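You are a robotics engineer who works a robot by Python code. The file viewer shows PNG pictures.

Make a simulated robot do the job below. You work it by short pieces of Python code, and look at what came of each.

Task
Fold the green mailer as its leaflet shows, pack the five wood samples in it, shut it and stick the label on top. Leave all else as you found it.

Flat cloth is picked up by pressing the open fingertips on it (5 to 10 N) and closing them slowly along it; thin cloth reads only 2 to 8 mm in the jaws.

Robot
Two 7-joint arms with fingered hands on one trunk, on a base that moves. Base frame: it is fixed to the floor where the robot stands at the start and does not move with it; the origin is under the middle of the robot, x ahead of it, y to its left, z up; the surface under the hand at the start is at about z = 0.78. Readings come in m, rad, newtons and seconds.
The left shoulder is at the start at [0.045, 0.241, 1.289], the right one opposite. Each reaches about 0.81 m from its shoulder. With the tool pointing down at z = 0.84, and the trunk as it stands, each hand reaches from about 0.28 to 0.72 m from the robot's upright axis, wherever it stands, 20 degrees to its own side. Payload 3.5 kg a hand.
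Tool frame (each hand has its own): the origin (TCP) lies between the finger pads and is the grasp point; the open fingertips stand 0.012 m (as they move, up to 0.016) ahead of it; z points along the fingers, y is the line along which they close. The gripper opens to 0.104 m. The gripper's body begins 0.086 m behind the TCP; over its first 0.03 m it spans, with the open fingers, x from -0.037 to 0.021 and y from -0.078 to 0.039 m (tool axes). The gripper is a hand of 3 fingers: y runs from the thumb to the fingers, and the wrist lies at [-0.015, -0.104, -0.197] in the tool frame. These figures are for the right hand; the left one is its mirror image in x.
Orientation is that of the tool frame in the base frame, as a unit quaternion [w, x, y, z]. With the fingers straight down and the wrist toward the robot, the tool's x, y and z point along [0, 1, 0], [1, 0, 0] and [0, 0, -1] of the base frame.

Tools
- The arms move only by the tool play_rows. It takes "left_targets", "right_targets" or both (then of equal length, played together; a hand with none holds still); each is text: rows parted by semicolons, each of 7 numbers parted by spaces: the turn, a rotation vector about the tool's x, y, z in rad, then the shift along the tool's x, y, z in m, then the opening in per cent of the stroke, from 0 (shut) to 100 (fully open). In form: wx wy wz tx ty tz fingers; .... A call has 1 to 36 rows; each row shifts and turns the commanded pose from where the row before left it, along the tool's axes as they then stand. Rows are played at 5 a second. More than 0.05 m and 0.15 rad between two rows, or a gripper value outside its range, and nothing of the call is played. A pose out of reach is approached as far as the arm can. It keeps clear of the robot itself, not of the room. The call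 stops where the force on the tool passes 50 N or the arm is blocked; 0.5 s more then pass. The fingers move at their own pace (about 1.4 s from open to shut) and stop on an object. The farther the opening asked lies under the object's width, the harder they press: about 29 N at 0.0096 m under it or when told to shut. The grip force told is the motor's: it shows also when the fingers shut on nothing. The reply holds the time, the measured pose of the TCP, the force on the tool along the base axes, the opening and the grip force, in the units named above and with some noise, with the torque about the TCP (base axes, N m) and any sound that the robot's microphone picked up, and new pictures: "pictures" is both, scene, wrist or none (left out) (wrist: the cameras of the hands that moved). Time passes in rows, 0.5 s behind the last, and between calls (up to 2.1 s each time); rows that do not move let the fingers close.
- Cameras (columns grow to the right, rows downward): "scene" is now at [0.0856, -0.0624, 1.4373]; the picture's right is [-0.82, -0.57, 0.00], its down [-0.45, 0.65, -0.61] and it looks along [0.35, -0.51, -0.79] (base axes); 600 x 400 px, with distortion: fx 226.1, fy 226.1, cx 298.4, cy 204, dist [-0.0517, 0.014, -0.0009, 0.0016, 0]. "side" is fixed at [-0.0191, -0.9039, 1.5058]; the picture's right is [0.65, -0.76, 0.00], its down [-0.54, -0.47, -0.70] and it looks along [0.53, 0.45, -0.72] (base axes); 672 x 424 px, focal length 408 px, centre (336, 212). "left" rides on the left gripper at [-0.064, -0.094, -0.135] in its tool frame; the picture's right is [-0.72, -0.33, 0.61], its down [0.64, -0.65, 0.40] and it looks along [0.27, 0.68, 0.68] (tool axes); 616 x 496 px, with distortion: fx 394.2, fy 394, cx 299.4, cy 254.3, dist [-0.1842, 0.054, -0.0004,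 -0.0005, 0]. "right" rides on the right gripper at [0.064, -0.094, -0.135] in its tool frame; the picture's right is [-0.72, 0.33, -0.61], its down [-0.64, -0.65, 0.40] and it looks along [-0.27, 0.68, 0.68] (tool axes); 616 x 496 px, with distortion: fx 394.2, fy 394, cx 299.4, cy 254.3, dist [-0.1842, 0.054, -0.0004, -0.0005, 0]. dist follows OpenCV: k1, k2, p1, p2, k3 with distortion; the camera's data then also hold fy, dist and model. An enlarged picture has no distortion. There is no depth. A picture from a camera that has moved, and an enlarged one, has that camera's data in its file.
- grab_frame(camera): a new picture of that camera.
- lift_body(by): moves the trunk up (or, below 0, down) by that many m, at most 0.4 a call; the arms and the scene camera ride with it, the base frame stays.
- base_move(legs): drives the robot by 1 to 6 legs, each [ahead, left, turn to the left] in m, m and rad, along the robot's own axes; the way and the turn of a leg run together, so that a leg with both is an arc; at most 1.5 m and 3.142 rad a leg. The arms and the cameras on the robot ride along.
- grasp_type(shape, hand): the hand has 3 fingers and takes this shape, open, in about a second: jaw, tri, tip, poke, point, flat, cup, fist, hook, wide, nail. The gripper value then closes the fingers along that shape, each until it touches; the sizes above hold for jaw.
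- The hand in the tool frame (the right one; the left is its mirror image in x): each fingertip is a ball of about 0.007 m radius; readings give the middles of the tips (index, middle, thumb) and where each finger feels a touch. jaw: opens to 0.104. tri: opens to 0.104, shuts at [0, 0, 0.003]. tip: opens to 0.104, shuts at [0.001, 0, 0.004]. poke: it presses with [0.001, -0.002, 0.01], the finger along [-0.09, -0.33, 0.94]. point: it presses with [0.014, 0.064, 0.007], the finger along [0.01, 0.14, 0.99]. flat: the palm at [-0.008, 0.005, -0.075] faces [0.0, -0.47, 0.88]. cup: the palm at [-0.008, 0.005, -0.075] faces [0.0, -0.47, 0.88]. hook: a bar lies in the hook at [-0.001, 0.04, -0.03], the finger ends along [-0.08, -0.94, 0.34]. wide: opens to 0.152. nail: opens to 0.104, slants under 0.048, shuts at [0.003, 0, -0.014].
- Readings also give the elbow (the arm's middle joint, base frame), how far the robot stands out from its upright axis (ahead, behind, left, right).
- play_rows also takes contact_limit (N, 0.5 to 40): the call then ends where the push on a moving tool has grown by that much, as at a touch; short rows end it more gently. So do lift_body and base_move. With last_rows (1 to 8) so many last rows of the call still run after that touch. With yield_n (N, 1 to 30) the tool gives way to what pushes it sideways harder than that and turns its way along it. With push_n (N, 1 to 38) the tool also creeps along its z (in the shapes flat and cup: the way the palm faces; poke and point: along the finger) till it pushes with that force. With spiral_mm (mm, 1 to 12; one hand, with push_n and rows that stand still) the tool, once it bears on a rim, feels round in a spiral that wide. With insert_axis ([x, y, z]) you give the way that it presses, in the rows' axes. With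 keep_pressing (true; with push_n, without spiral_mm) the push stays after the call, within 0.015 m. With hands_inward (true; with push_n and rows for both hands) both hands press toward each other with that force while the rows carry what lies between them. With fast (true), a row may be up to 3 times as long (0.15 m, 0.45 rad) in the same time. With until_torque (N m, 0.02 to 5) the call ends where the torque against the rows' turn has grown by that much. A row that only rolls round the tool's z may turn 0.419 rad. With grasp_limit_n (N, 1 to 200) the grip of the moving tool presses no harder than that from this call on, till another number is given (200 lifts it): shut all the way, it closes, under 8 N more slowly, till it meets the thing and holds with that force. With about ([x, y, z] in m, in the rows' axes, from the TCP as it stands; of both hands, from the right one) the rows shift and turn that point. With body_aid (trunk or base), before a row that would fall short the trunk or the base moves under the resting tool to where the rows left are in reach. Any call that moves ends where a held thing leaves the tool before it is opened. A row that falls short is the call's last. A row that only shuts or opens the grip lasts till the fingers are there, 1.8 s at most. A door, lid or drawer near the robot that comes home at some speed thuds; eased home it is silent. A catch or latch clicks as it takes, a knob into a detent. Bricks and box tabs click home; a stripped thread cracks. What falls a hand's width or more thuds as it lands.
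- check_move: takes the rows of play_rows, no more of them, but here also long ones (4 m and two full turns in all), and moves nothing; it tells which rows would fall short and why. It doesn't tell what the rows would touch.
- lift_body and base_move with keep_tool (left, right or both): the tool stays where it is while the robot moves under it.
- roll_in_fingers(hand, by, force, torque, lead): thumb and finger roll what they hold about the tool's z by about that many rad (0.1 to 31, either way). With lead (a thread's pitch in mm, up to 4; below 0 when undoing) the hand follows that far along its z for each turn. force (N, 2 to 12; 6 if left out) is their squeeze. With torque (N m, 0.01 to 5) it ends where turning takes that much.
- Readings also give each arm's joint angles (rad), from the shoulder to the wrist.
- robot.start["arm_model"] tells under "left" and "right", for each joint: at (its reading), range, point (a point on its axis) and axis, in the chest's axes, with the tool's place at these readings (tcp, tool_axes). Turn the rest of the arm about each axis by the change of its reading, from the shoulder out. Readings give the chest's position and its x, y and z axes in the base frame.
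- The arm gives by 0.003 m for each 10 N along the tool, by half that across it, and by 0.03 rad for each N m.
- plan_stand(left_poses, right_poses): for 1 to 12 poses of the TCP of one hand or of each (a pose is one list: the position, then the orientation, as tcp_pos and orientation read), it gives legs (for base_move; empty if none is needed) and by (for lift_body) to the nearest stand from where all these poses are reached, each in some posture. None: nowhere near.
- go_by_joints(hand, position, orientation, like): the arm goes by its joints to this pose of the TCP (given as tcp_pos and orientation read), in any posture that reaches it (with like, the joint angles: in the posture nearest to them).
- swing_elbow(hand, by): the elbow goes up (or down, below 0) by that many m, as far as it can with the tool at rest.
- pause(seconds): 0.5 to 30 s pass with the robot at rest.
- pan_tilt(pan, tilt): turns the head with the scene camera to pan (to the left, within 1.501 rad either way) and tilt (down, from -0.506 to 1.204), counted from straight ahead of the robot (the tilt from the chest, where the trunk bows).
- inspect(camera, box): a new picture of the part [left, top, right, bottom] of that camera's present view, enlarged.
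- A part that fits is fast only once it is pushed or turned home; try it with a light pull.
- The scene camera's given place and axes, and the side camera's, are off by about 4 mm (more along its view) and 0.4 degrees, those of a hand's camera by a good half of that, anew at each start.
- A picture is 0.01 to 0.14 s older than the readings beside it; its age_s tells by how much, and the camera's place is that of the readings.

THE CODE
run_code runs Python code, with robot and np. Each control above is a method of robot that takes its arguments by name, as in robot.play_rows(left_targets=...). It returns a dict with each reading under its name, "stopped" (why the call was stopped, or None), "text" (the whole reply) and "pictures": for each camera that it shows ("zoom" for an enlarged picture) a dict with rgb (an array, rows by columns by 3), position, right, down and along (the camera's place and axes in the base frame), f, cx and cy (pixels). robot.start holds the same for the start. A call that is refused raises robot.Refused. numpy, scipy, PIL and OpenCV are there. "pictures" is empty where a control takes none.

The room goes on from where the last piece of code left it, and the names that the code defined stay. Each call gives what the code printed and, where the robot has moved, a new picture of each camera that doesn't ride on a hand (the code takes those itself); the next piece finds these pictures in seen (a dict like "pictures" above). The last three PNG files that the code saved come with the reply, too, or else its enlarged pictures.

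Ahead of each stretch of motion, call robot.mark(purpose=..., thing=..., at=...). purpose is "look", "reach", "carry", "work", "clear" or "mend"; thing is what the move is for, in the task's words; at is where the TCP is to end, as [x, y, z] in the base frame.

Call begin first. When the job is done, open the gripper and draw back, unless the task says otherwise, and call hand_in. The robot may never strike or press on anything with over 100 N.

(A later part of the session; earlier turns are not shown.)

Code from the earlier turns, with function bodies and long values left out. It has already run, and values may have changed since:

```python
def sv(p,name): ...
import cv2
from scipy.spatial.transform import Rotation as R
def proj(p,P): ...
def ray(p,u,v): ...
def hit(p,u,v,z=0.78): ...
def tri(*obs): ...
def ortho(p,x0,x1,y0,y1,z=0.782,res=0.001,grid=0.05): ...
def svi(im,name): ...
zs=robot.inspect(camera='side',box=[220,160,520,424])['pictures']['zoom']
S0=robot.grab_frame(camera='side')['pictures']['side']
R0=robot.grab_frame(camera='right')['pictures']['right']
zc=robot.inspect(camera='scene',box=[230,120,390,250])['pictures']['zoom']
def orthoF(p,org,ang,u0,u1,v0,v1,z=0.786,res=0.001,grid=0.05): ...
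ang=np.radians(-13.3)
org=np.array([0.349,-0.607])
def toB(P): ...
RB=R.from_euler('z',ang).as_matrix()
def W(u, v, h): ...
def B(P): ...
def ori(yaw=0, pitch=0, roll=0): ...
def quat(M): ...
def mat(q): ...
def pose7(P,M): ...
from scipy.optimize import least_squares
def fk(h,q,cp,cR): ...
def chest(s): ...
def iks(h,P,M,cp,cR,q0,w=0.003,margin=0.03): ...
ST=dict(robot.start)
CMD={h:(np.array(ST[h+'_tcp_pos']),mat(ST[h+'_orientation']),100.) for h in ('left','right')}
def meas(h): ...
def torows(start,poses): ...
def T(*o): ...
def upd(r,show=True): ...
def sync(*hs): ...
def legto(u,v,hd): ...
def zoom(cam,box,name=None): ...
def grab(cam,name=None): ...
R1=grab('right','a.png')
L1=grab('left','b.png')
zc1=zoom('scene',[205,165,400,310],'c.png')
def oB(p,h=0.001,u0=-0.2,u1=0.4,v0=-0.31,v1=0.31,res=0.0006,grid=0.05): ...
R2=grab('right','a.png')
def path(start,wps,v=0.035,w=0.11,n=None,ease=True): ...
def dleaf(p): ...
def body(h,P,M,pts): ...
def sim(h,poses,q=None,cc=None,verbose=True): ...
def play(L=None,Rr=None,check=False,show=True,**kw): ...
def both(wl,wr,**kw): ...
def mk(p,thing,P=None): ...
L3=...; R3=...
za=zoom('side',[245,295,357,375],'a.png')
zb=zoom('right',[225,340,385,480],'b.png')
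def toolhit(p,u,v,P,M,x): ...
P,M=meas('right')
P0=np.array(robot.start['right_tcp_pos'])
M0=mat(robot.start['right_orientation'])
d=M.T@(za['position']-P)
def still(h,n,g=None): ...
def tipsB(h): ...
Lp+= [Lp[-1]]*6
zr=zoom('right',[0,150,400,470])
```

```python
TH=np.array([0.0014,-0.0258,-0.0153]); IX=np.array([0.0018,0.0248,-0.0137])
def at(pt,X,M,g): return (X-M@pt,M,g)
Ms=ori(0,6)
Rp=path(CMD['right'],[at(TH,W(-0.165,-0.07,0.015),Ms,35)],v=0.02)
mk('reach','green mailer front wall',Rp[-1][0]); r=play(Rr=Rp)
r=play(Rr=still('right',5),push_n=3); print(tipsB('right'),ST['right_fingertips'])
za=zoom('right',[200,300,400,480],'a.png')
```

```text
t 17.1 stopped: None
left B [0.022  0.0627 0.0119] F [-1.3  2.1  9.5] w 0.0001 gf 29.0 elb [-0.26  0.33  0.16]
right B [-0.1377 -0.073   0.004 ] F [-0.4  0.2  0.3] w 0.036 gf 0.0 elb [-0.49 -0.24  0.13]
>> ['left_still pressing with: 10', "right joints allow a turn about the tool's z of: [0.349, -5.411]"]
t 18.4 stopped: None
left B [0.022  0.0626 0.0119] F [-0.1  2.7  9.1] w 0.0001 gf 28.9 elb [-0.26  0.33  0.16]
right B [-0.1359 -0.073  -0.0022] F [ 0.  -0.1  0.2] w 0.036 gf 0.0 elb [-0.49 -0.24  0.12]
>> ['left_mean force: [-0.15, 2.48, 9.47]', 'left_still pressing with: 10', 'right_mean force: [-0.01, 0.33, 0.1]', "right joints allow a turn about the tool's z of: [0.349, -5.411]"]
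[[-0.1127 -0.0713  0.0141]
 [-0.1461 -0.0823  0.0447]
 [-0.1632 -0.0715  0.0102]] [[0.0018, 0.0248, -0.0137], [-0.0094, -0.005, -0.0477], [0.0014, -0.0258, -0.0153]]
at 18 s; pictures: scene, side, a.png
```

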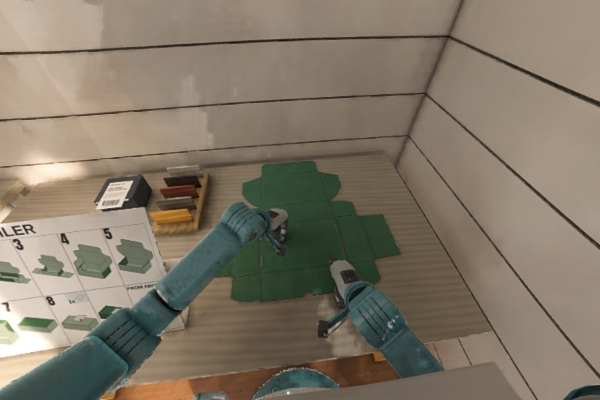

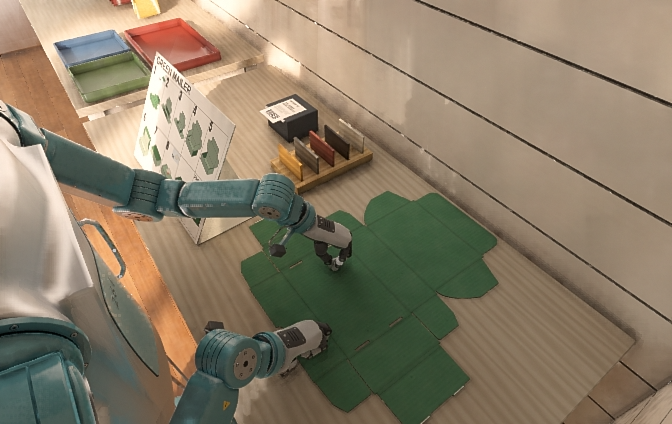

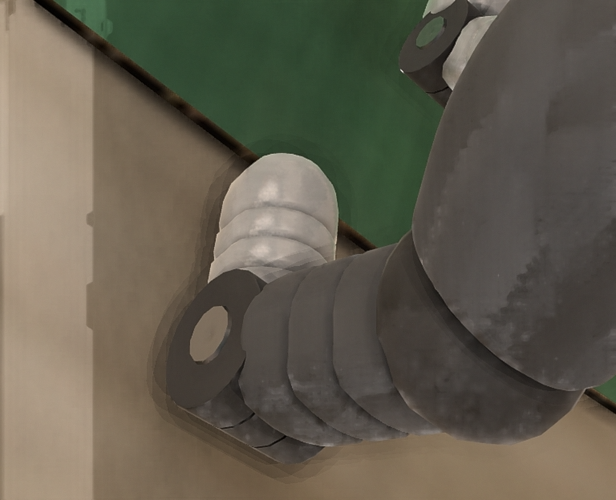

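```python
r=play(Rr=still('right',5),push_n=3); print(tipsB('right'),ST['right_fingertips'])
```

```text
t 19.6 stopped: None
left B [0.022  0.0626 0.0119] F [-0.1  2.3 10. ] w 0.0001 gf 29.4 elb [-0.26  0.33  0.16]
right B [-0.1365 -0.0724 -0.0062] F [-0.8  0.1  1.1] w 0.036 gf 0.1 elb [-0.49 -0.24  0.13]
>> ['left_mean force: [0.38, 2.05, 9.19]', 'left_still pressing with: 10', 'right_mean force: [-0.12, -0.03, 0.3]', 'right_touch: [-, -, [-0.0017, -0.0291, -0.0065]]', "right joints allow a turn about the tool's z of: [0.349, -4.014]"]
[[-0.1133 -0.0707  0.01  ]
 [-0.1465 -0.0817  0.0407]
 [-0.1646 -0.0699  0.0056]] [[0.0018, 0.0248, -0.0137], [-0.0094, -0.005, -0.0477], [0.0024, -0.0267, -0.0147]]
at 20 s; pictures: scene, side
```

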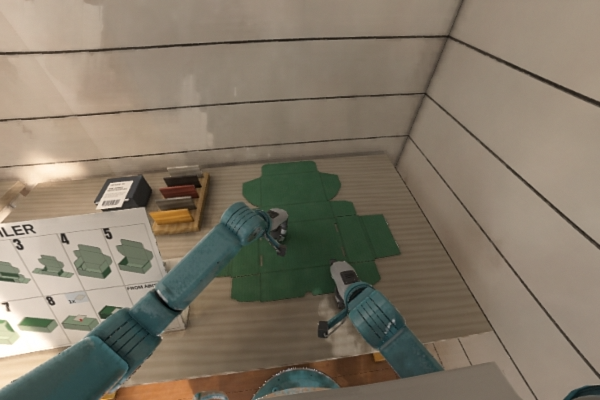

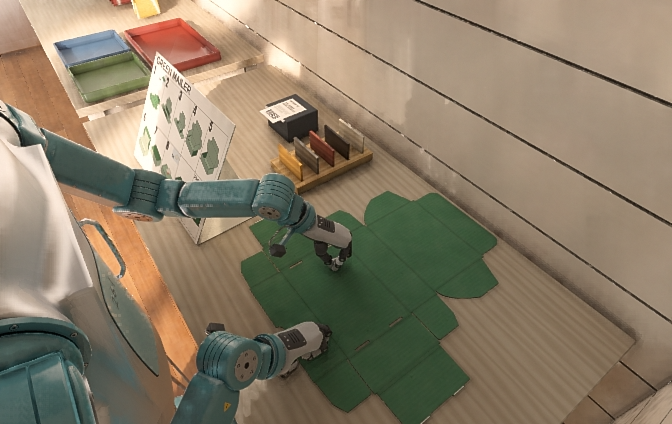

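```python
ZT=0.78
def shift(h,du,dv,dh,g=None,M=None):
    P,M0,G=CMD[h]; return (P+RB@np.array([du,dv,dh]),M0 if M is None else M,G if g is None else g)
def info(h):
    print('tips',tipsB(h).tolist(),'tool',ST[h+'_fingertips'],'T',(RB.T@np.array(ST[h+'_torque'])).round(2))
Rp=path(CMD['right'],[shift('right',0.014,0,0)],n=7,ease=False); Rp+=[Rp[-1]]*2
mk('work','green mailer front wall',Rp[-1][0])
r=play(Rr=Rp,push_n=2.5); info('right')
za=zoom('right',[150,260,400,480],'a.png')
```

```text
t 21.8 stopped: None
left B [0.0232 0.0615 0.0145] F [1.8 0.5 9.4] w 0.0001 gf 29.2 elb [-0.25  0.33  0.17]
right B [-0.1232 -0.0741 -0.0044] F [-5.3 -2.   0.9] w 0.0365 gf 0.1 elb [-0.48 -0.24  0.13]
>> ['left_mean force: [2.43, 0.41, 9.8]', 'left_still pressing with: 10', 'right_mean force: [-5.74, 0.14, 2.13]', 'right_touch: [-, -, [-0.0029, -0.0233, -0.0067]]', "right joints allow a turn about the tool's z of: [0.349, -4.014]"]
tips [[-0.1, -0.0724, 0.0118], [-0.1332, -0.0833, 0.0425], [-0.1517, -0.0731, 0.0075]] tool [[0.0018, 0.0248, -0.0137], [-0.0094, -0.005, -0.0477], [0.0009, -0.0271, -0.0148]] T [0.01 0.02 0.03]
at 22 s; pictures: scene, side, a.png
```

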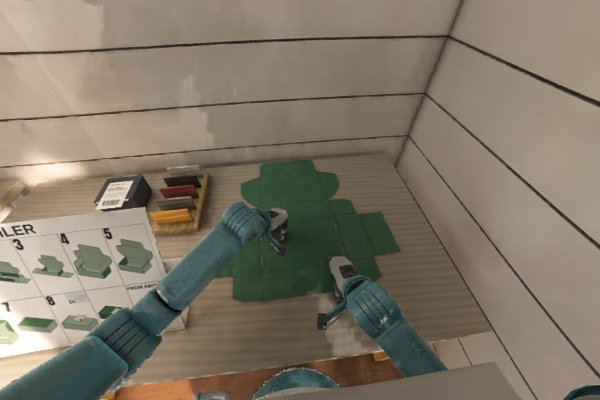

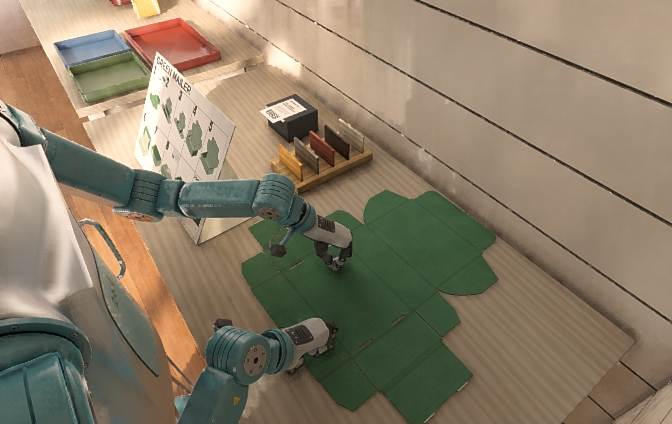

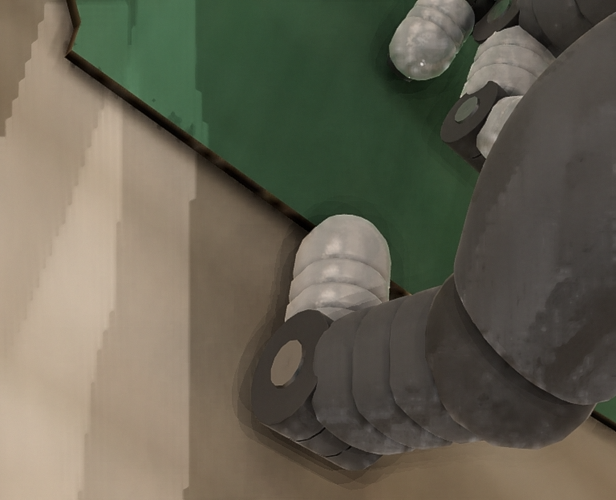

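```python
Rp=path(CMD['right'],[shift('right',0.002,0,0.005),shift('right',0.003,0,0.011)],n=5,ease=False); Rp+=[Rp[-1]]*2
r=play(Rr=Rp); info('right')
za=zoom('right',[0,200,400,496],'a.png'); zb=zoom('side',[225,270,385,420],'b.png')
```

```text
t 23.3 stopped: None
left B [0.0235 0.0614 0.0145] F [2.4 0.7 9.9] w 0.0001 gf 28.9 elb [-0.25  0.33  0.17]
right B [-0.1195 -0.0724  0.0081] F [ 0.7 -0.3 -0.2] w 0.0358 gf 0.1 elb [-0.47 -0.23  0.12]
>> ['left_mean force: [2.5, 0.07, 9.77]', 'left_still pressing with: 10', 'right_mean force: [0.29, 0.18, 0.08]', "right joints allow a turn about the tool's z of: [0.349, -5.411]"]
tips [[-0.0963, -0.0706, 0.0244], [-0.1296, -0.0817, 0.055], [-0.146, -0.0713, 0.0204]] tool [[0.0018, 0.0248, -0.0137], [-0.0094, -0.005, -0.0477], [0.001, -0.025, -0.0151]] T [-0.04  0.01 -0.01]
at 23 s; pictures: scene, side, a.png, b.png
```

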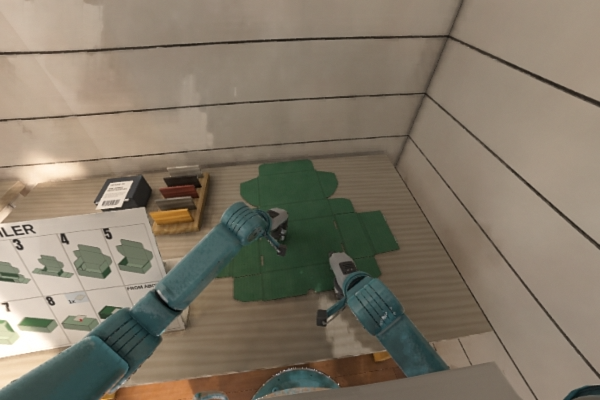

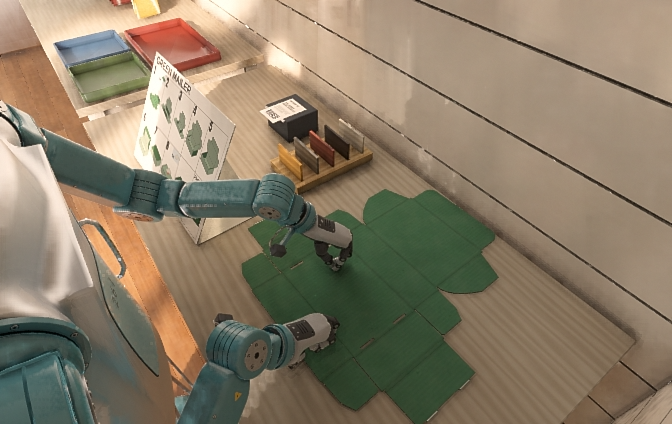

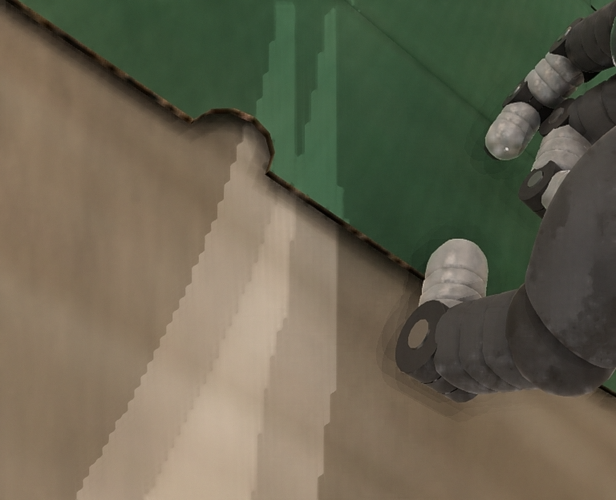

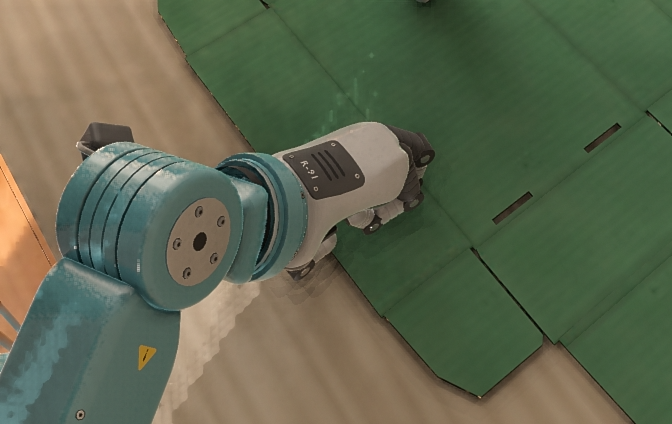

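```python
R5=grab('right'); PL,ML=meas('left')
c=proj(R5,PL+ML@np.array(ST['left_fingertips'][2])); print(c)
za=zoom('right',[c[0]-45,max(0,c[1]-45),c[0]+58,max(0,c[1]-45)+83],'a.png')
print('cam in left tool',ML.T@(za['position']-PL))
S=grab('side'); PR,MR=meas('right'); c=proj(S,PL); zb=zoom('side',[c[0]-56,c[1]-45,c[0]+56,c[1]+26],'b.png')
L5=grab('left','c.png')
```

```text
[202.98924659  37.40026584]
cam in left tool [-0.18447088 -0.1825306  -0.11813034]
at 23 s; pictures: a.png, b.png, c.png
```

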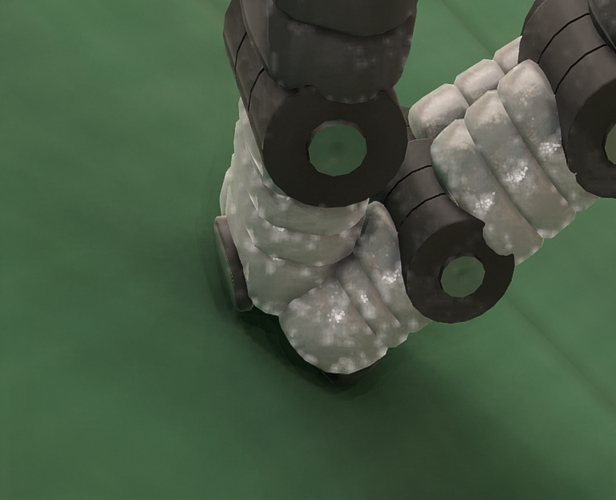

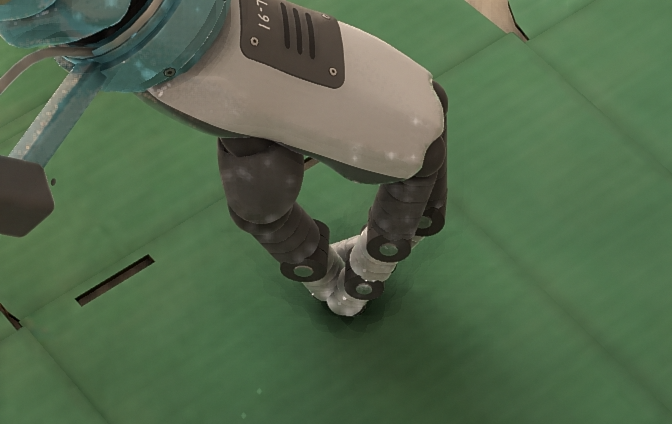

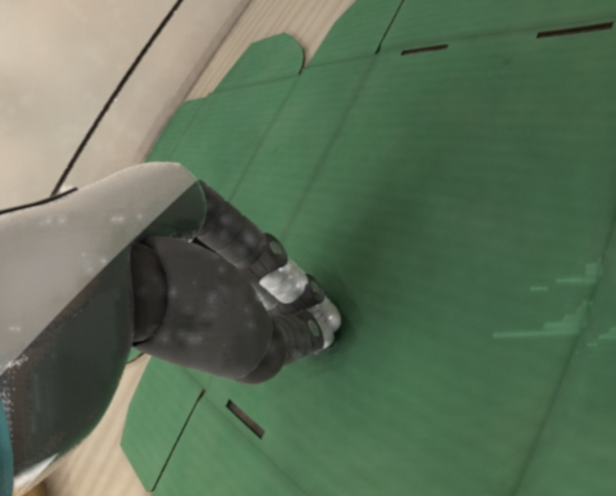

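```python
A_=0.079; Bv=0.123; Hh=0.076; TK=0.002
def Hm(Rm=np.eye(3),t=(0,0,0)):
    H=np.eye(4); H[:3,:3]=Rm; H[:3,3]=t; return H
def hinge(p,ax,deg):
    Rm=R.from_rotvec(np.array(ax,float)*np.radians(deg)).as_matrix(); p=np.array([p[0],p[1],TK/2]); return Hm(Rm,p-Rm@p)
BOX=dict(u=0.,v=0.,th=0.,tilt=0.,uE=0.,F=0.,K=0.,lid=0.,flap=0.,eFR=0.,eFL=0.,eKR=0.,eKL=0.,wR=0.,wL=0.,sR=0.,sL=0.,pR=0.,pL=0.,iR=0.,iL=0.)
def panels(b):
    H0=Hm(R.from_euler('z',b['th'],degrees=True).as_matrix(),(b['u'],b['v'],0))
    if b['tilt']: H0=hinge((b['uE'],0),(0,-1,0),b['tilt'])@H0
    o={}
    o['base']=(H0,[(-A_,-Bv),(A_,-Bv),(A_,Bv),(-A_,Bv)])
    HF=H0@hinge((-A_,0),(0,1,0),b['F']); HK=H0@hinge((A_,0),(0,-1,0),b['K'])
    o['F']=(HF,[(-A_,-0.1205),(-A_,0.1205),(-0.155,0.1205),(-0.155,0.011),(-0.147,0.008),(-0.144,0),(-0.147,-0.008),(-0.155,-0.011),(-0.155,-0.1205)])
    o['K']=(HK,[(A_,-0.1205),(0.155,-0.1205),(0.155,0.1205),(A_,0.1205)])
    HL=HK@hinge((0.155,0),(0,-1,0),b['lid']); o['lid']=(HL,[(0.155,-0.113),(0.3087,-0.113),(0.3087,0.113),(0.155,0.113)])
    o['flap']=(HL@hinge((0.3087,0),(0,-1,0),b['flap']),[(0.3087,-0.108),(0.358,-0.108),(0.372,-0.102),(0.378,-0.088),(0.378,0.088),(0.372,0.102),(0.358,0.108),(0.3087,0.108)])
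    for s,n in((-1,'R'),(1,'L')):
        for f,nn,Hp in((-1,'F',HF),(1,'K',HK)):
            o['e'+nn+n]=(Hp@hinge((0,s*0.1205),(s,0,0),b['e'+nn+n]),[(f*x,s*y) for x,y in[(0.0825,0.1205),(0.0825,0.192),(0.0865,0.196),(0.138,0.196),(0.150,0.171),(0.153,0.1205)]])
        o['w'+n]=(HL@hinge((0,s*0.113),(s,0,0),b['w'+n]),[(x,s*y) for x,y in[(0.157,0.113),(0.160,0.126),(0.168,0.139),(0.182,0.153),(0.200,0.166),(0.222,0.179),(0.279,0.179),(0.302,0.113)]])
        Hs=H0@hinge((0,s*Bv),(s,0,0),b['s'+n]); o['s'+n]=(Hs,[(-0.0805,s*Bv),(-0.0805,s*0.199),(0.0805,s*0.199),(0.0805,s*Bv)])
        Hp=Hs@hinge((0,s*0.199),(s,0,0),b['p'+n]); o['p'+n]=(Hp,[(-0.0765,s*0.199),(-0.0765,s*0.206),(0.0765,s*0.206),(0.0765,s*0.199)])
        o['i'+n]=(Hp@hinge((0,s*0.206),(s,0,0),b['i'+n]),[(-0.0765,s*0.206),(-0.0735,s*0.2795),(0.0735,s*0.2795),(0.0765,s*0.206)])
    return o
def pp(b,name,x,y,n=TK/2): # B coordinates of a point of a panel (flat coordinates x,y; n over the underside)
    return (panels(b)[name][0]@np.array([x,y,n,1]))[:3]
def WB(p): return W(*p)
def overlay(p,b,name=None,sc=1,col=(255,0,255),n=TK/2):
    im=cv2.resize(p['rgb'],None,fx=sc,fy=sc,interpolation=cv2.INTER_CUBIC).copy()
    for k,(H,poly) in panels(b).items():
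        pts=[]
        for a,c in zip(poly,poly[1:]+poly[:1]):
            for t in np.linspace(0,1,6): pts.append(WB((H@np.array([a[0]+t*(c[0]-a[0]),a[1]+t*(c[1]-a[1]),n,1]))[:3]))
        uv=(proj(p,np.array(pts))+0.5)*sc-0.5
        if np.abs(uv).max()<5000: cv2.polylines(im,[(uv*16).astype(np.int32)],True,col,1,cv2.LINE_AA,4)
    if name: svi(im,name)
    return im
from scipy.ndimage import map_coordinates
FREE={'F':[2,7],'flap':[0,3,6],'wR':[4,5,6],'wL':[4,5,6],'iR':[0,2],'iL':[0,2],'eFR':[2,3,4],'eFL':[2,3,4],'eKR':[2,3,4],'eKL':[2,3,4]}
def edgeobs(p,b,free=FREE,rng=0.008):
    im=p['rgb'].astype(float); gr=(im[...,1]-im[...,0])/(im.sum(-1)+20); obs=[]; Hh_,Ww=gr.shape
    for k,idx in free.items():
        H,poly=panels(b)[k]; poly=np.array(poly); cen=poly.mean(0)
        for i in idx:
            a,c=poly[i],poly[(i+1)%len(poly)]; L=np.linalg.norm(c-a); n=np.array([(c-a)[1],-(c-a)[0]])/L
            if n@(a-cen)<0: n=-n
            for t in np.linspace(0.15,0.85,max(2,int(L/0.008))):
                q=a+t*(c-a); ss=np.linspace(-rng,rng,65)
                X=np.array([WB((H@np.r_[q+s*n,TK,1])[:3]) for s in(ss[0],ss[-1])]); X=X[0]+np.linspace(0,1,65)[:,None]*(X[1]-X[0])
                uv=proj(p,X)
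                if uv.min()<2 or uv[:,0].max()>Ww-3 or uv[:,1].max()>Hh_-3: continue
                g=map_coordinates(gr,[uv[:,1],uv[:,0]],order=1)
                if g[:6].min()<0.07 or g[-6:].max()>-0.025: continue
                j=np.argmax(g<0.6*g[:6].mean()); obs.append((k,q,c-a,uv[j]))
    return obs
def edgeres(p,b,obs):
    pn=panels(b); res=[]
    for k,q,d,uv in obs:
        H=pn[k][0]; X=np.array([WB((H@np.r_[q,TK,1])[:3]),WB((H@np.r_[q+0.01*d/np.linalg.norm(d),TK,1])[:3])]); e=proj(p,X); t=e[1]-e[0]; L=np.linalg.norm(t)
        res.append((t[0]*(uv-e[0])[1]-t[1]*(uv-e[0])[0])/L*np.linalg.norm(X[0]-p['position'])/p['f']*1000)
    return np.array(res)
def fitbox(ps,b,keys=('u','v','th'),free=FREE,rngs=(0.02,0.008,0.005)):
    b=dict(b)
    for rg in rngs:
        ob=[edgeobs(p,b,free,rg) for p in ps]
        def f(x): return np.concatenate([edgeres(p,dict(b,**dict(zip(keys,x))),o) for p,o in zip(ps,ob)])
        s=least_squares(f,[b[k] for k in keys],loss='soft_l1',f_scale=0.5,x_scale=[0.001 if k in 'uv' else 0.5 for k in keys]); b.update(zip(keys,s.x))
    print({k:round(float(b[k]),4) for k in keys},'n',len(s.fun),'rms mm',np.sqrt(np.mean(s.fun**2)).round(2)); return b
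for nm,p in [('S0',zs),('C0',zc),('C1',zc1),('R0',R0),('R1',R1),('R2',R2),('L1',L1),('L3',L3)]:
    print(nm,end=' '); fitbox([p],BOX)
zs2=zoom('side',[220,160,520,424]); zc2=zoom('scene',[195,150,410,310])
b1=fitbox([zs2],dict(BOX,th=4,u=0.004)); b2=fitbox([zc2],b1); overlay(zs2,b1,'a.png',1.5)
for uv in [(100,160),(170,300),(225,402)]: print(B(hit(S0,*uv,0.78)))
```

```text
S0 {'u': 0.0018, 'v': 0.0027, 'th': 0.027} n 185 rms mm 1.5
C0 {'u': 0.0077, 'v': -0.0005, 'th': 0.2952} n 113 rms mm 1.61
C1 {'u': 0.0079, 'v': 0.0005, 'th': 0.5149} n 161 rms mm 1.91
R0 {'u': 0.0016, 'v': -0.0042, 'th': 0.2348} n 62 rms mm 0.57
R1 {'u': -0.0005, 'v': 0.0018, 'th': 0.404} n 73 rms mm 0.72
R2 {'u': 0.0023, 'v': -0.0001, 'th': 0.4012} n 61 rms mm 0.4
L1 {'u': 0.0023, 'v': -0.001, 'th': -0.0735} n 44 rms mm 1.19
L3 {'u': 0.0063, 'v': 0.0016, 'th': -0.0908} n 15 rms mm 0.52
{'u': 0.0077, 'v': 0.002, 'th': 2.0443} n 170 rms mm 1.45
{'u': 0.0129, 'v': 0.0071, 'th': 2.1131} n 123 rms mm 1.74
[-0.29224776  0.75938879  0.        ]
[-0.29688942  0.19500851  0.        ]
[-0.29340344 -0.0566229   0.        ]
at 23 s; pictures: a.png
```

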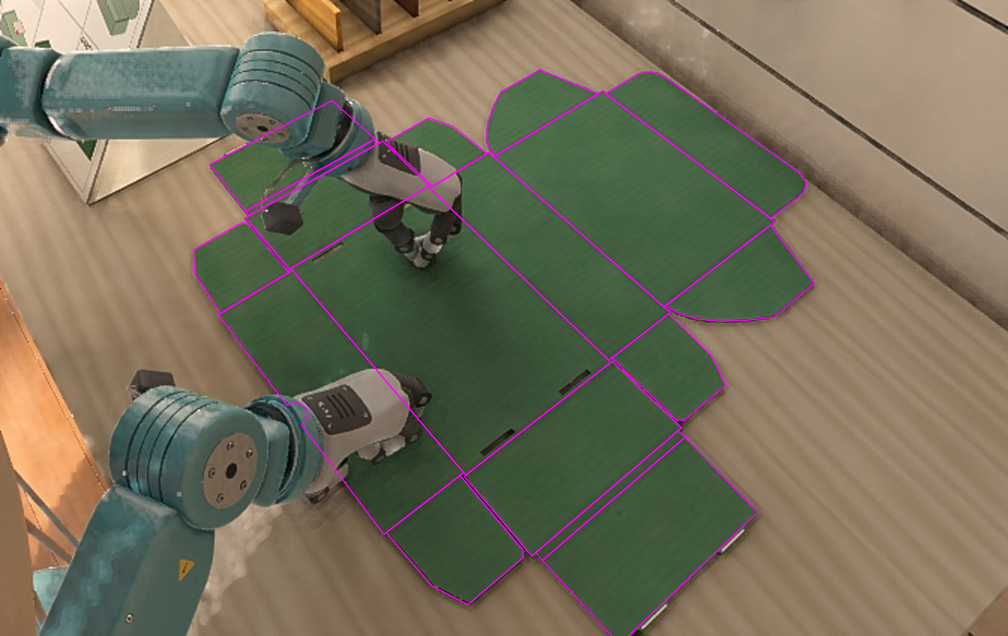

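```python
BOX.update(u=0.0077,v=0.0,th=2.3)
svi(orthoF(S0,org,ang,-1.4,0.2,-0.8,1.2,z=0.0,res=0.003,grid=0.2),'a.png')
PT=np.array([0.014,0.064,0.0])
def stick(h,yaw,down,roll):
    # finger direction: yaw from +u (deg, left +), down (deg); roll 0: hand flat on its side, wrist level; roll>0 lifts the wrist
    y_,d_=np.radians(yaw),np.radians(down); z=np.array([np.cos(y_)*np.cos(d_),np.sin(y_)*np.cos(d_),-np.sin(d_)])
    up=np.array([0,0,1.])-z*z[2]; up/=np.linalg.norm(up)
    x=up if h=='right' else -up; y=np.cross(z,x)
    rr=np.radians(roll); y2=y*np.cos(rr)-up*np.sin(rr); x2=np.cross(y2,z)
    return RB@np.array([x2,y2,z]).T
for yaw,down,roll in [(80,20,25),(70,20,25),(70,20,10),(60,20,15),(70,30,10)]:
    X=W(0.18,-0.16,0.025); tg=at(PT,X,stick('right',yaw,down,roll),100)
    Rp=path(CMD['right'],[(W(-0.03,-0.2,0.08),stick('right',80,55,15),100),tg]); print(yaw,down,roll,'wrist',B(tg[0]+tg[1]@[-0.015,-0.104,-0.197]).round(3)); play(Rr=Rp,check=True)
```

```text
80 20 25 wrist [-0.012 -0.299  0.134]
right sim err 0.000 leaf (np.float64(0.309), 'cam', 0) wall (np.float64(0.121), 'fore', 12) table (np.float64(0.032), 'palm', 16) jlim (np.float64(0.16), 4, 3) elbow [-0.28 -0.23  0.15]
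17 rows: every row is in reach
70 20 25 wrist [-0.033 -0.263  0.134]
right sim err 0.000 leaf (np.float64(0.309), 'cam', 0) wall (np.float64(0.122), 'upper', 6) table (np.float64(0.032), 'palm', 17) jlim (np.float64(0.16), 4, 3) elbow [-0.31 -0.21  0.14]
18 rows: every row is in reach
70 20 10 wrist [-0.043 -0.275  0.093]
right sim err 0.000 leaf (np.float64(0.309), 'cam', 0) wall (np.float64(0.123), 'upper', 6) table (np.float64(0.019), 'palm', 16) jlim (np.float64(0.16), 4, 2) elbow [-0.31 -0.22  0.14]
17 rows: every row is in reach
60 20 15 wrist [-0.057 -0.231  0.107]
right sim err 0.000 leaf (np.float64(0.309), 'cam', 0) wall (np.float64(0.123), 'upper', 6) table (np.float64(0.023), 'palm', 17) jlim (np.float64(0.16), 4, 3) elbow [-0.33 -0.18  0.13]
18 rows: every row is in reach
70 30 10 wrist [-0.038 -0.262  0.124]
right sim err 0.000 leaf (np.float64(0.309), 'cam', 0) wall (np.float64(0.123), 'upper', 6) table (np.float64(0.033), 'palm', 15) jlim (np.float64(0.15), 4, 3) elbow [-0.32 -0.22  0.14]
16 rows: every row is in reach
at 23 s; pictures: scene, side, a.png
```

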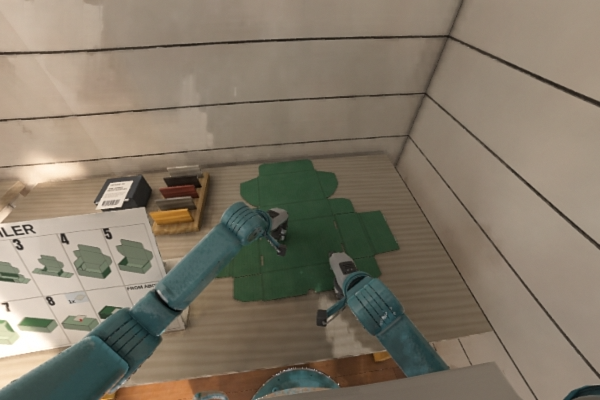

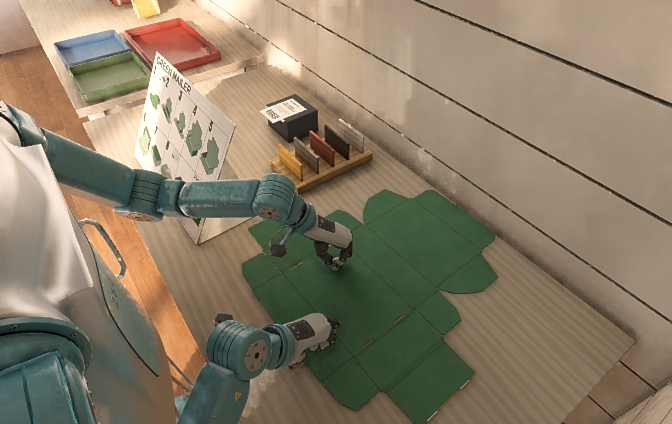

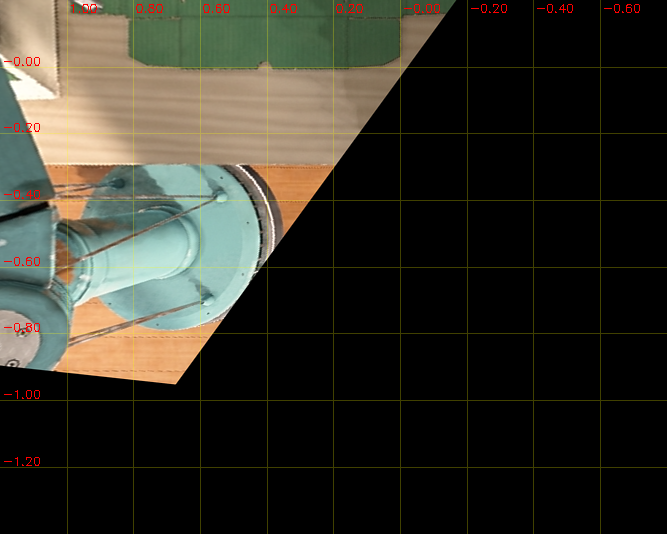

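```python
sync('left')
pre=at(PT,W(0.18,-0.27,0.055),stick('right',75,25,20),100)
wl=[(W(0.018,0.058,0.03),ori(-28),15),(W(-0.02,0.02,0.03),ori(-15),55),(W(-0.0235,0.015,0.016),ori(-15),58)]
wr=[(W(-0.11,-0.13,0.06),ori(20,10),60),(W(0.0,-0.22,0.08),stick('right',70,50,20),100),pre]
Lp,Rp=both(wl,wr)
if play(Lp,Rp,check=True):
    mk('reach','green mailer',Lp[-1][0]); r=play(Lp,Rp); info('left')
    r=upd(robot.grasp_type(shape='point',hand='right')); info('right')
```

```text
left sim err 0.000 leaf (np.float64(0.051), 'fore', 0) wall (np.float64(0.329), 'palm', 0) table (np.float64(0.071), 'palm', 0) jlim (np.float64(0.4), 2, 20) elbow [-0.28  0.28  0.15]
right sim err 0.000 leaf (np.float64(0.308), 'cam', 0) wall (np.float64(0.043), 'fore', 24) table (np.float64(0.064), 'palm', 24) jlim (np.float64(0.1), 4, 3) elbow [-0.29 -0.3   0.17]
25 rows: every row is in reach
t 29.0 stopped: None
left B [-0.0265  0.0157  0.0156] F [0.9 2.  7.4] w 0.059 gf 0.0 elb [-0.28  0.28  0.15]
right B [ 0.1214 -0.2462  0.0632] F [ 0.3 -0.1 -0.6] w 0.1008 gf 0.0 elb [-0.29 -0.29  0.17]
>> ['left_touch: [[-0.0099, 0.0382, 0.0121], [0.0079, 0.0357, 0.0122], [-0.0042, -0.042, 0.0125]]', "left joints allow a turn about the tool's z of: [2.094, -0.349]", "right joints allow a turn about the tool's z of: [1.396, -0.873]"]
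tips [[0.0075, 0.0003, 0.0123], [0.0122, 0.017, 0.0117], [-0.0631, 0.0253, 0.0132]] tool [[-0.006, 0.0369, 0.0034], [0.0114, 0.037, 0.0041], [-0.0004, -0.0378, 0.0023]] T [ 0.   -0.17  0.06]
t 30.6 stopped: None
left B [-0.0262  0.0151  0.0146] F [1.  1.5 7.4] w 0.0599 gf 0.1 elb [-0.28  0.28  0.15]
right B [ 0.1214 -0.246   0.0633] F [ 0.3 -0.3  0.3] w 0.0 gf 0.1 elb [-0.29 -0.29  0.16]
tips [[0.1847, -0.2674, 0.0551], [0.0976, -0.2911, 0.0782], [0.1515, -0.2763, 0.081]] tool [[0.0137, 0.0659, -0.0005], [-0.0107, -0.0082, -0.0514], [0.0191, 0.0324, -0.0269]] T [-0.    0.01  0.01]
at 31 s; pictures: scene, side
```

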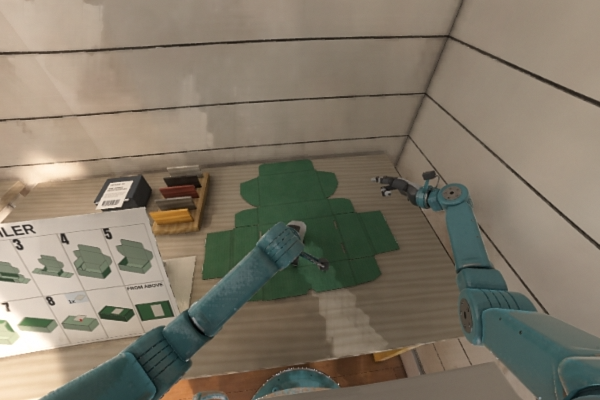

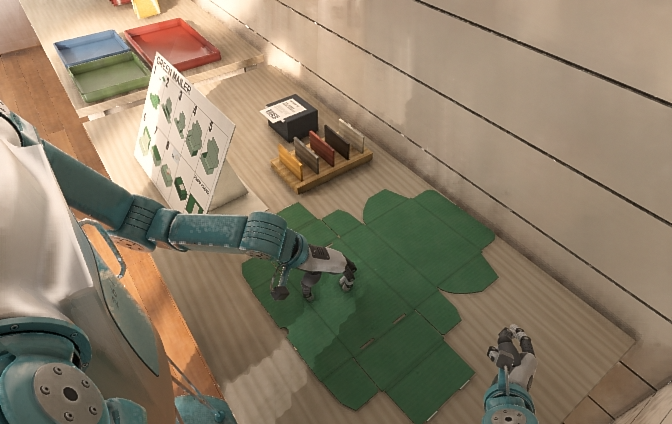

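```python
def moved(pose,H): # apply a rigid motion given in B coordinates
    P,M,g=pose; return (WB((H@np.r_[B(P),1])[:3]),RB@H[:3,:3]@RB.T@M,g)
def Hbox(b): return panels(b)['base'][0]
tgt=dict(BOX,u=-0.038,v=-0.015,th=0.3)
Lp=path(CMD['left'],[moved(CMD['left'],Hbox(tgt)@np.linalg.inv(Hbox(BOX)))],v=0.012)
mk('carry','green mailer',Lp[-1][0]); r=play(L=Lp,push_n=7,keep_pressing=True); info('left')
zs2=zoom('side',[200,160,520,424]); b1=fitbox([zs2],tgt,rngs=(0.03,0.015,0.006)); overlay(zs2,b1,'a.png',1)
```

```text
t 32.4 stopped: None
left B [-0.0706  0.0031  0.0151] F [3.  1.3 7.4] w 0.0617 gf 0.1 elb [-0.3   0.28  0.14]
right B [ 0.1217 -0.246   0.0631] F [-0.6  0.4  0.4] w 0.0961 gf 0.0 elb [-0.29 -0.29  0.16]
>> ['left_still pressing with: 7', 'left_touch: [-, [0.0089, 0.0378, 0.0114], [-0.0043, -0.0442, 0.0114]]', "left joints allow a turn about the tool's z of: [2.618, -0.349]"]
tips [[-0.0358, -0.0141, 0.0115], [-0.0302, 0.0026, 0.012], [-0.109, 0.0154, 0.0114]] tool [[-0.0062, 0.0384, 0.0037], [0.0114, 0.0388, 0.0033], [0.0003, -0.0403, 0.0036]] T [-0.04 -0.29  0.05]
{'u': 0.0032, 'v': -0.0005, 'th': 1.6959} n 14 rms mm 0.58
at 32 s; pictures: scene, side, a.png
```

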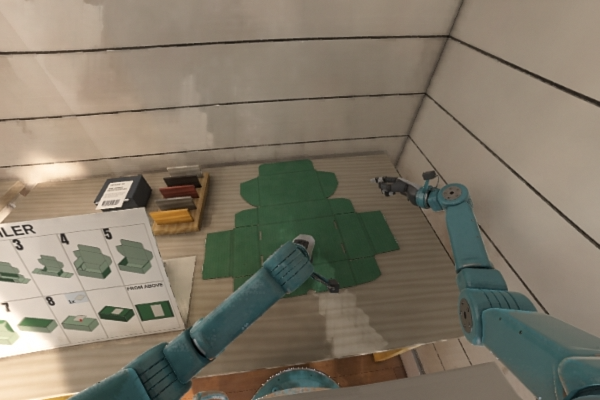

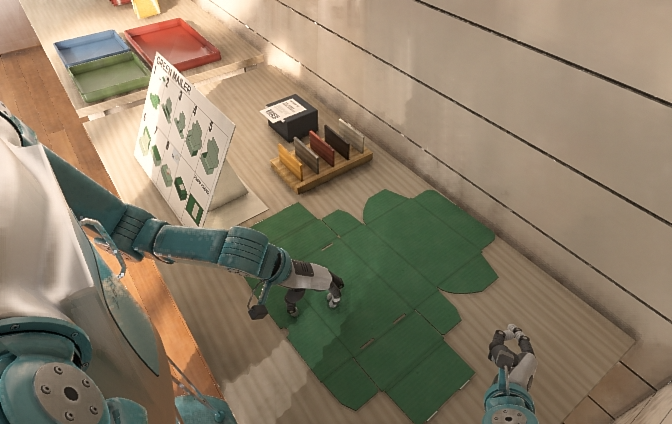

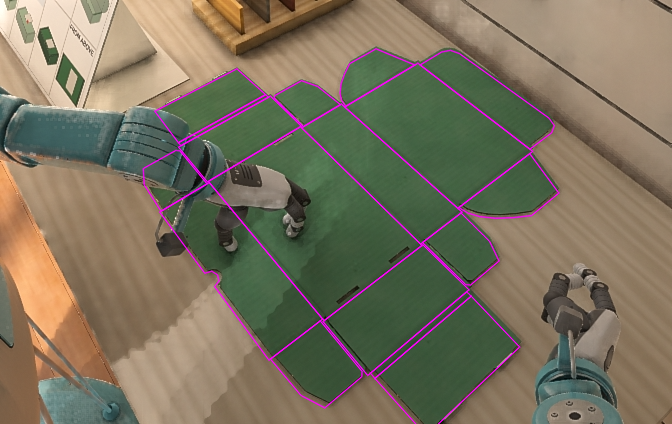

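```python
b1=fitbox([zs2],BOX); BOX.update(u=b1['u'],v=b1['v']-0.002,th=b1['th']+0.3)
Lp=path(CMD['left'],[(W(-0.078,0.008,0.028),ori(-20),70),(W(-0.125,0.05,0.03),ori(-50),100)])
if play(L=Lp,check=True):
    mk('mend','green mailer',Lp[-1][0]); r=play(L=Lp,show=False)
    r=upd(robot.grasp_type(shape='flat',hand='left')); info('left')
    za=zoom('side',[180,200,360,340],'a.png')
```

```text
{'u': 0.0066, 'v': 0.0016, 'th': 2.3033} n 165 rms mm 1.48
left sim err 0.000 leaf (np.float64(0.097), 'fore', 7) wall (np.float64(0.425), 'palm', 0) table (np.float64(0.076), 'upper', 2) jlim (np.float64(0.42), 2, 0) elbow [-0.3   0.38  0.15]
8 rows: every row is in reach
>> ["left joints allow a turn about the tool's z of: [3.665, -1.047]"]
t 35.3 stopped: None
left B [-0.1253  0.0498  0.0264] F [-0.3  0.7  0.9] w 0.0 gf 0.2 elb [-0.31  0.38  0.15]
right B [ 0.1218 -0.2461  0.063 ] F [ 0.9 -0.2 -0.9] w 0.0961 gf 0.0 elb [-0.29 -0.29  0.16]
tips [[-0.0743, -0.028, 0.0453], [-0.0509, -0.0218, 0.0425], [-0.1305, -0.0208, 0.0701]] tool [[-0.0109, 0.0923, -0.0193], [0.0111, 0.1026, -0.0167], [-0.0495, 0.0506, -0.0437]] T [ 0.02  0.01 -0.01]
at 35 s; pictures: scene, side, a.png
```

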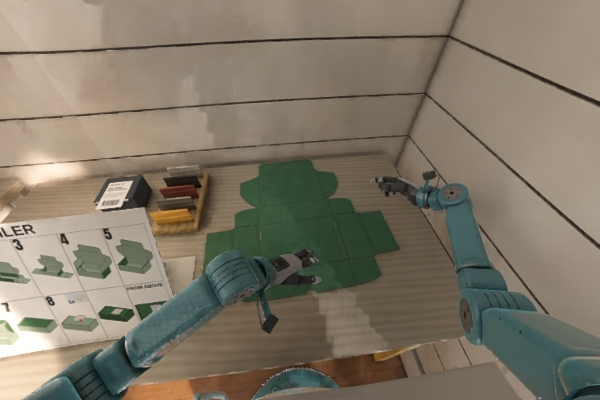

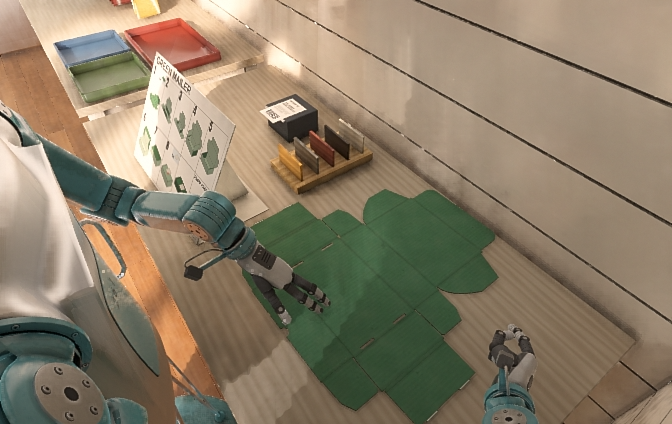

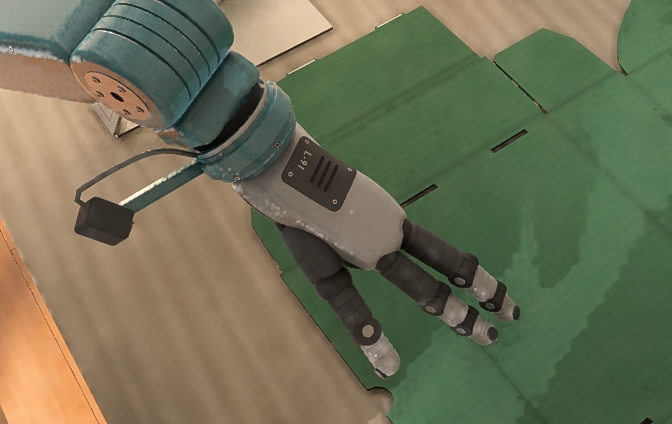

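```python
FM=np.array([0.0111,0.1026,-0.0167])
Lp=path(CMD['left'],[at(FM,W(-0.056,-0.028,0.014),ori(-50),100)],v=0.02)
mk('reach','green mailer',Lp[-1][0]); r=play(L=Lp,show=False)
Lp=still('left',5)+path(CMD['left'],[shift('left',-0.02,-0.013,0)],v=0.008)
mk('carry','green mailer',Lp[-1][0]); r=play(L=Lp,push_n=5,keep_pressing=True); info('left')
zs2=zoom('side',[200,160,520,424]); b1=fitbox([zs2],dict(BOX,u=BOX['u']-0.01,v=BOX['v']-0.005),rngs=(0.03,0.015,0.006)); overlay(zs2,b1,'a.png',1)
```

```text
>> ["left joints allow a turn about the tool's z of: [3.665, -1.047]"]
t 39.2 stopped: None
left B [-0.1557  0.0348 -0.0145] F [ 1.6 -0.   3.6] w 0.0961 gf 0.0 elb [-0.34  0.37  0.13]
right B [ 0.1218 -0.246   0.063 ] F [-0.  -0.4  0. ] w 0.0961 gf 0.0 elb [-0.29 -0.29  0.16]
>> ['left_still pressing with: 5', 'left_touch: [-, [0.009, 0.1065, -0.0159], -]', "left joints allow a turn about the tool's z of: [3.665, -0.873]"]
tips [[-0.1027, -0.0466, 0.0114], [-0.0791, -0.0408, 0.0082], [-0.1504, -0.0333, 0.0335]] tool [[-0.0122, 0.0966, -0.0251], [0.0096, 0.1074, -0.0218], [-0.04, 0.0558, -0.0475]] T [-0.34 -0.34  0.14]
{'u': 0.0021, 'v': -0.0006, 'th': 2.3877} n 165 rms mm 1.52
at 39 s; pictures: scene, side, a.png
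```

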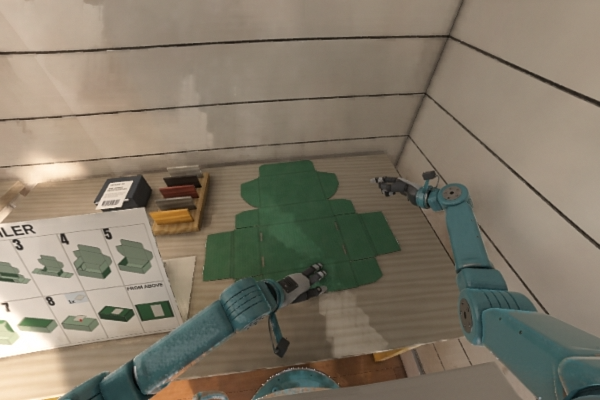

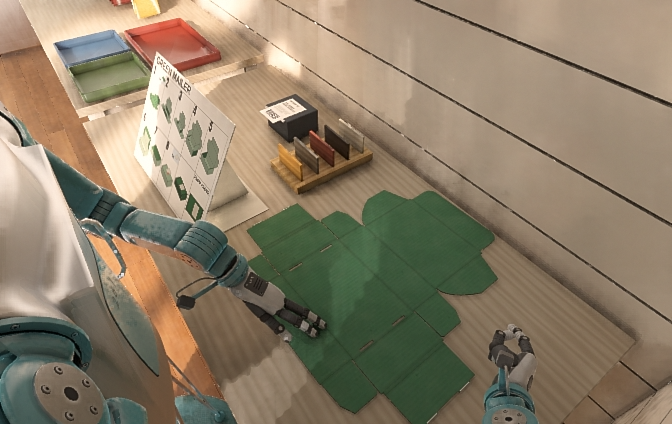

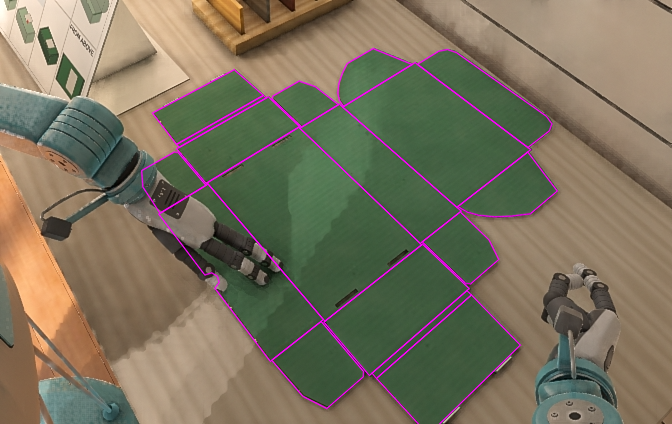

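```python
FM=np.array([0.0096,0.1074,-0.0218])
t0=tipsB('left')[1]
Lp=path(CMD['left'],[shift('left',-0.025,-0.012,0)],v=0.008)
mk('carry','green mailer',Lp[-1][0]); r=play(L=Lp,push_n=5,keep_pressing=True); info('left'); print(tipsB('left')[1]-t0)
zs2=zoom('side',[200,160,520,424]); b2=fitbox([zs2],dict(b1,u=b1['u']-0.015,v=b1['v']-0.007),rngs=(0.03,0.015,0.006))
```

```text
t 40.9 stopped: None
left B [-0.1798  0.0217 -0.0116] F [1.9 0.7 5.3] w 0.0961 gf 0.0 elb [-0.35  0.36  0.13]
right B [ 0.1217 -0.246   0.0631] F [0.5 0.4 0.4] w 0.0961 gf 0.1 elb [-0.29 -0.29  0.16]
>> ['left_still pressing with: 5', 'left_touch: [-, [0.0096, 0.1057, -0.0143], -]', "left joints allow a turn about the tool's z of: [3.84, -0.524]"]
tips [[-0.1269, -0.0597, 0.0145], [-0.1039, -0.0522, 0.0076], [-0.1746, -0.0463, 0.0365]] tool [[-0.0122, 0.0966, -0.0251], [0.0102, 0.1057, -0.0181], [-0.04, 0.0558, -0.0475]] T [-0.35 -0.37  0.19]
[-0.0248 -0.0114 -0.0006]
{'u': -0.0063, 'v': -0.0042, 'th': 2.5577} n 166 rms mm 1.53
at 41 s; pictures: scene, side, 112_zoom.png
```

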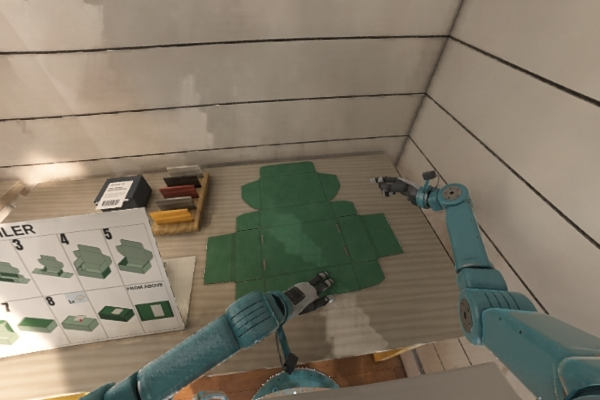

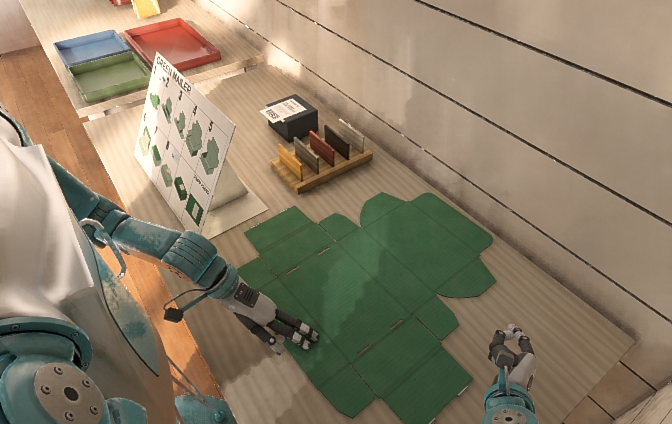

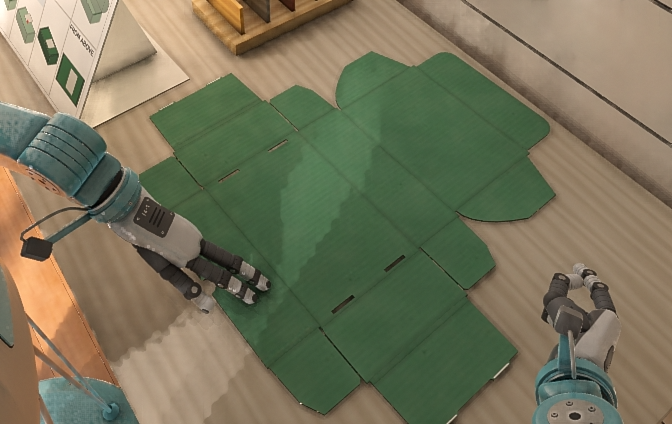

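```python
BOX.update(u=b2['u'],v=b2['v']-0.002,th=b2['th']+0.3)
def Wb(x,y,h,b=None):
    b=b or BOX; c,s=np.cos(np.radians(b['th'])),np.sin(np.radians(b['th'])); return W(b['u']+c*x-s*y,b['v']+s*x+c*y,h)
def toblank(P,b=None):
    b=b or BOX; q=B(P); c,s=np.cos(np.radians(b['th'])),np.sin(np.radians(b['th'])); d=q[:2]-[b['u'],b['v']]; return np.array([c*d[0]+s*d[1],-s*d[0]+c*d[1],q[2]])
print(ST['right_fingertips']); PT=np.array(ST['right_fingertips'][0])
za=zoom('side',[460,310,572,420],'a.png')
sync('left')
for yaw in (0,15):
    wl=[at(FM,Wb(-0.08,-0.03,0.03),ori(-47),100),at(FM,Wb(0.05,0.18,0.04),ori(-10),100),at(FM,Wb(0.091,0.235,0.013),ori(yaw),100)]
    wr=[at(PT,Wb(0.091,-0.23,0.013),stick('right',50,40,30),100)]
    Lp,Rp=both(wl,wr); play(Lp,Rp,check=True)
```

```text
[[0.014, 0.0625, 0.0003], [-0.0097, -0.0073, -0.0583], [0.0185, 0.03, -0.0255]]
left sim err 0.000 leaf (np.float64(0.02), 'wrist', 11) wall (np.float64(0.385), 'palm', 11) table (np.float64(0.046), 'palm', 11) jlim (np.float64(0.35), 4, 6) elbow [-0.35  0.41  0.14]
right sim err 0.000 leaf (np.float64(0.462), 'cam', 11) wall (np.float64(0.047), 'fore', 0) table (np.float64(0.047), 'palm', 10) jlim (np.float64(0.44), 2, 11) elbow [-0.37 -0.19  0.12]
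12 rows: every row is in reach
left sim err 0.000 leaf (np.float64(0.056), 'wrist', 8) wall (np.float64(0.379), 'palm', 14) table (np.float64(0.046), 'palm', 14) jlim (np.float64(0.34), 4, 6) elbow [-0.34  0.36  0.13]
right sim err 0.000 leaf (np.float64(0.462), 'cam', 14) wall (np.float64(0.046), 'fore', 0) table (np.float64(0.047), 'palm', 13) jlim (np.float64(0.44), 2, 13) elbow [-0.37 -0.19  0.12]
15 rows: every row is in reach
at 41 s; pictures: scene, side, a.png
```

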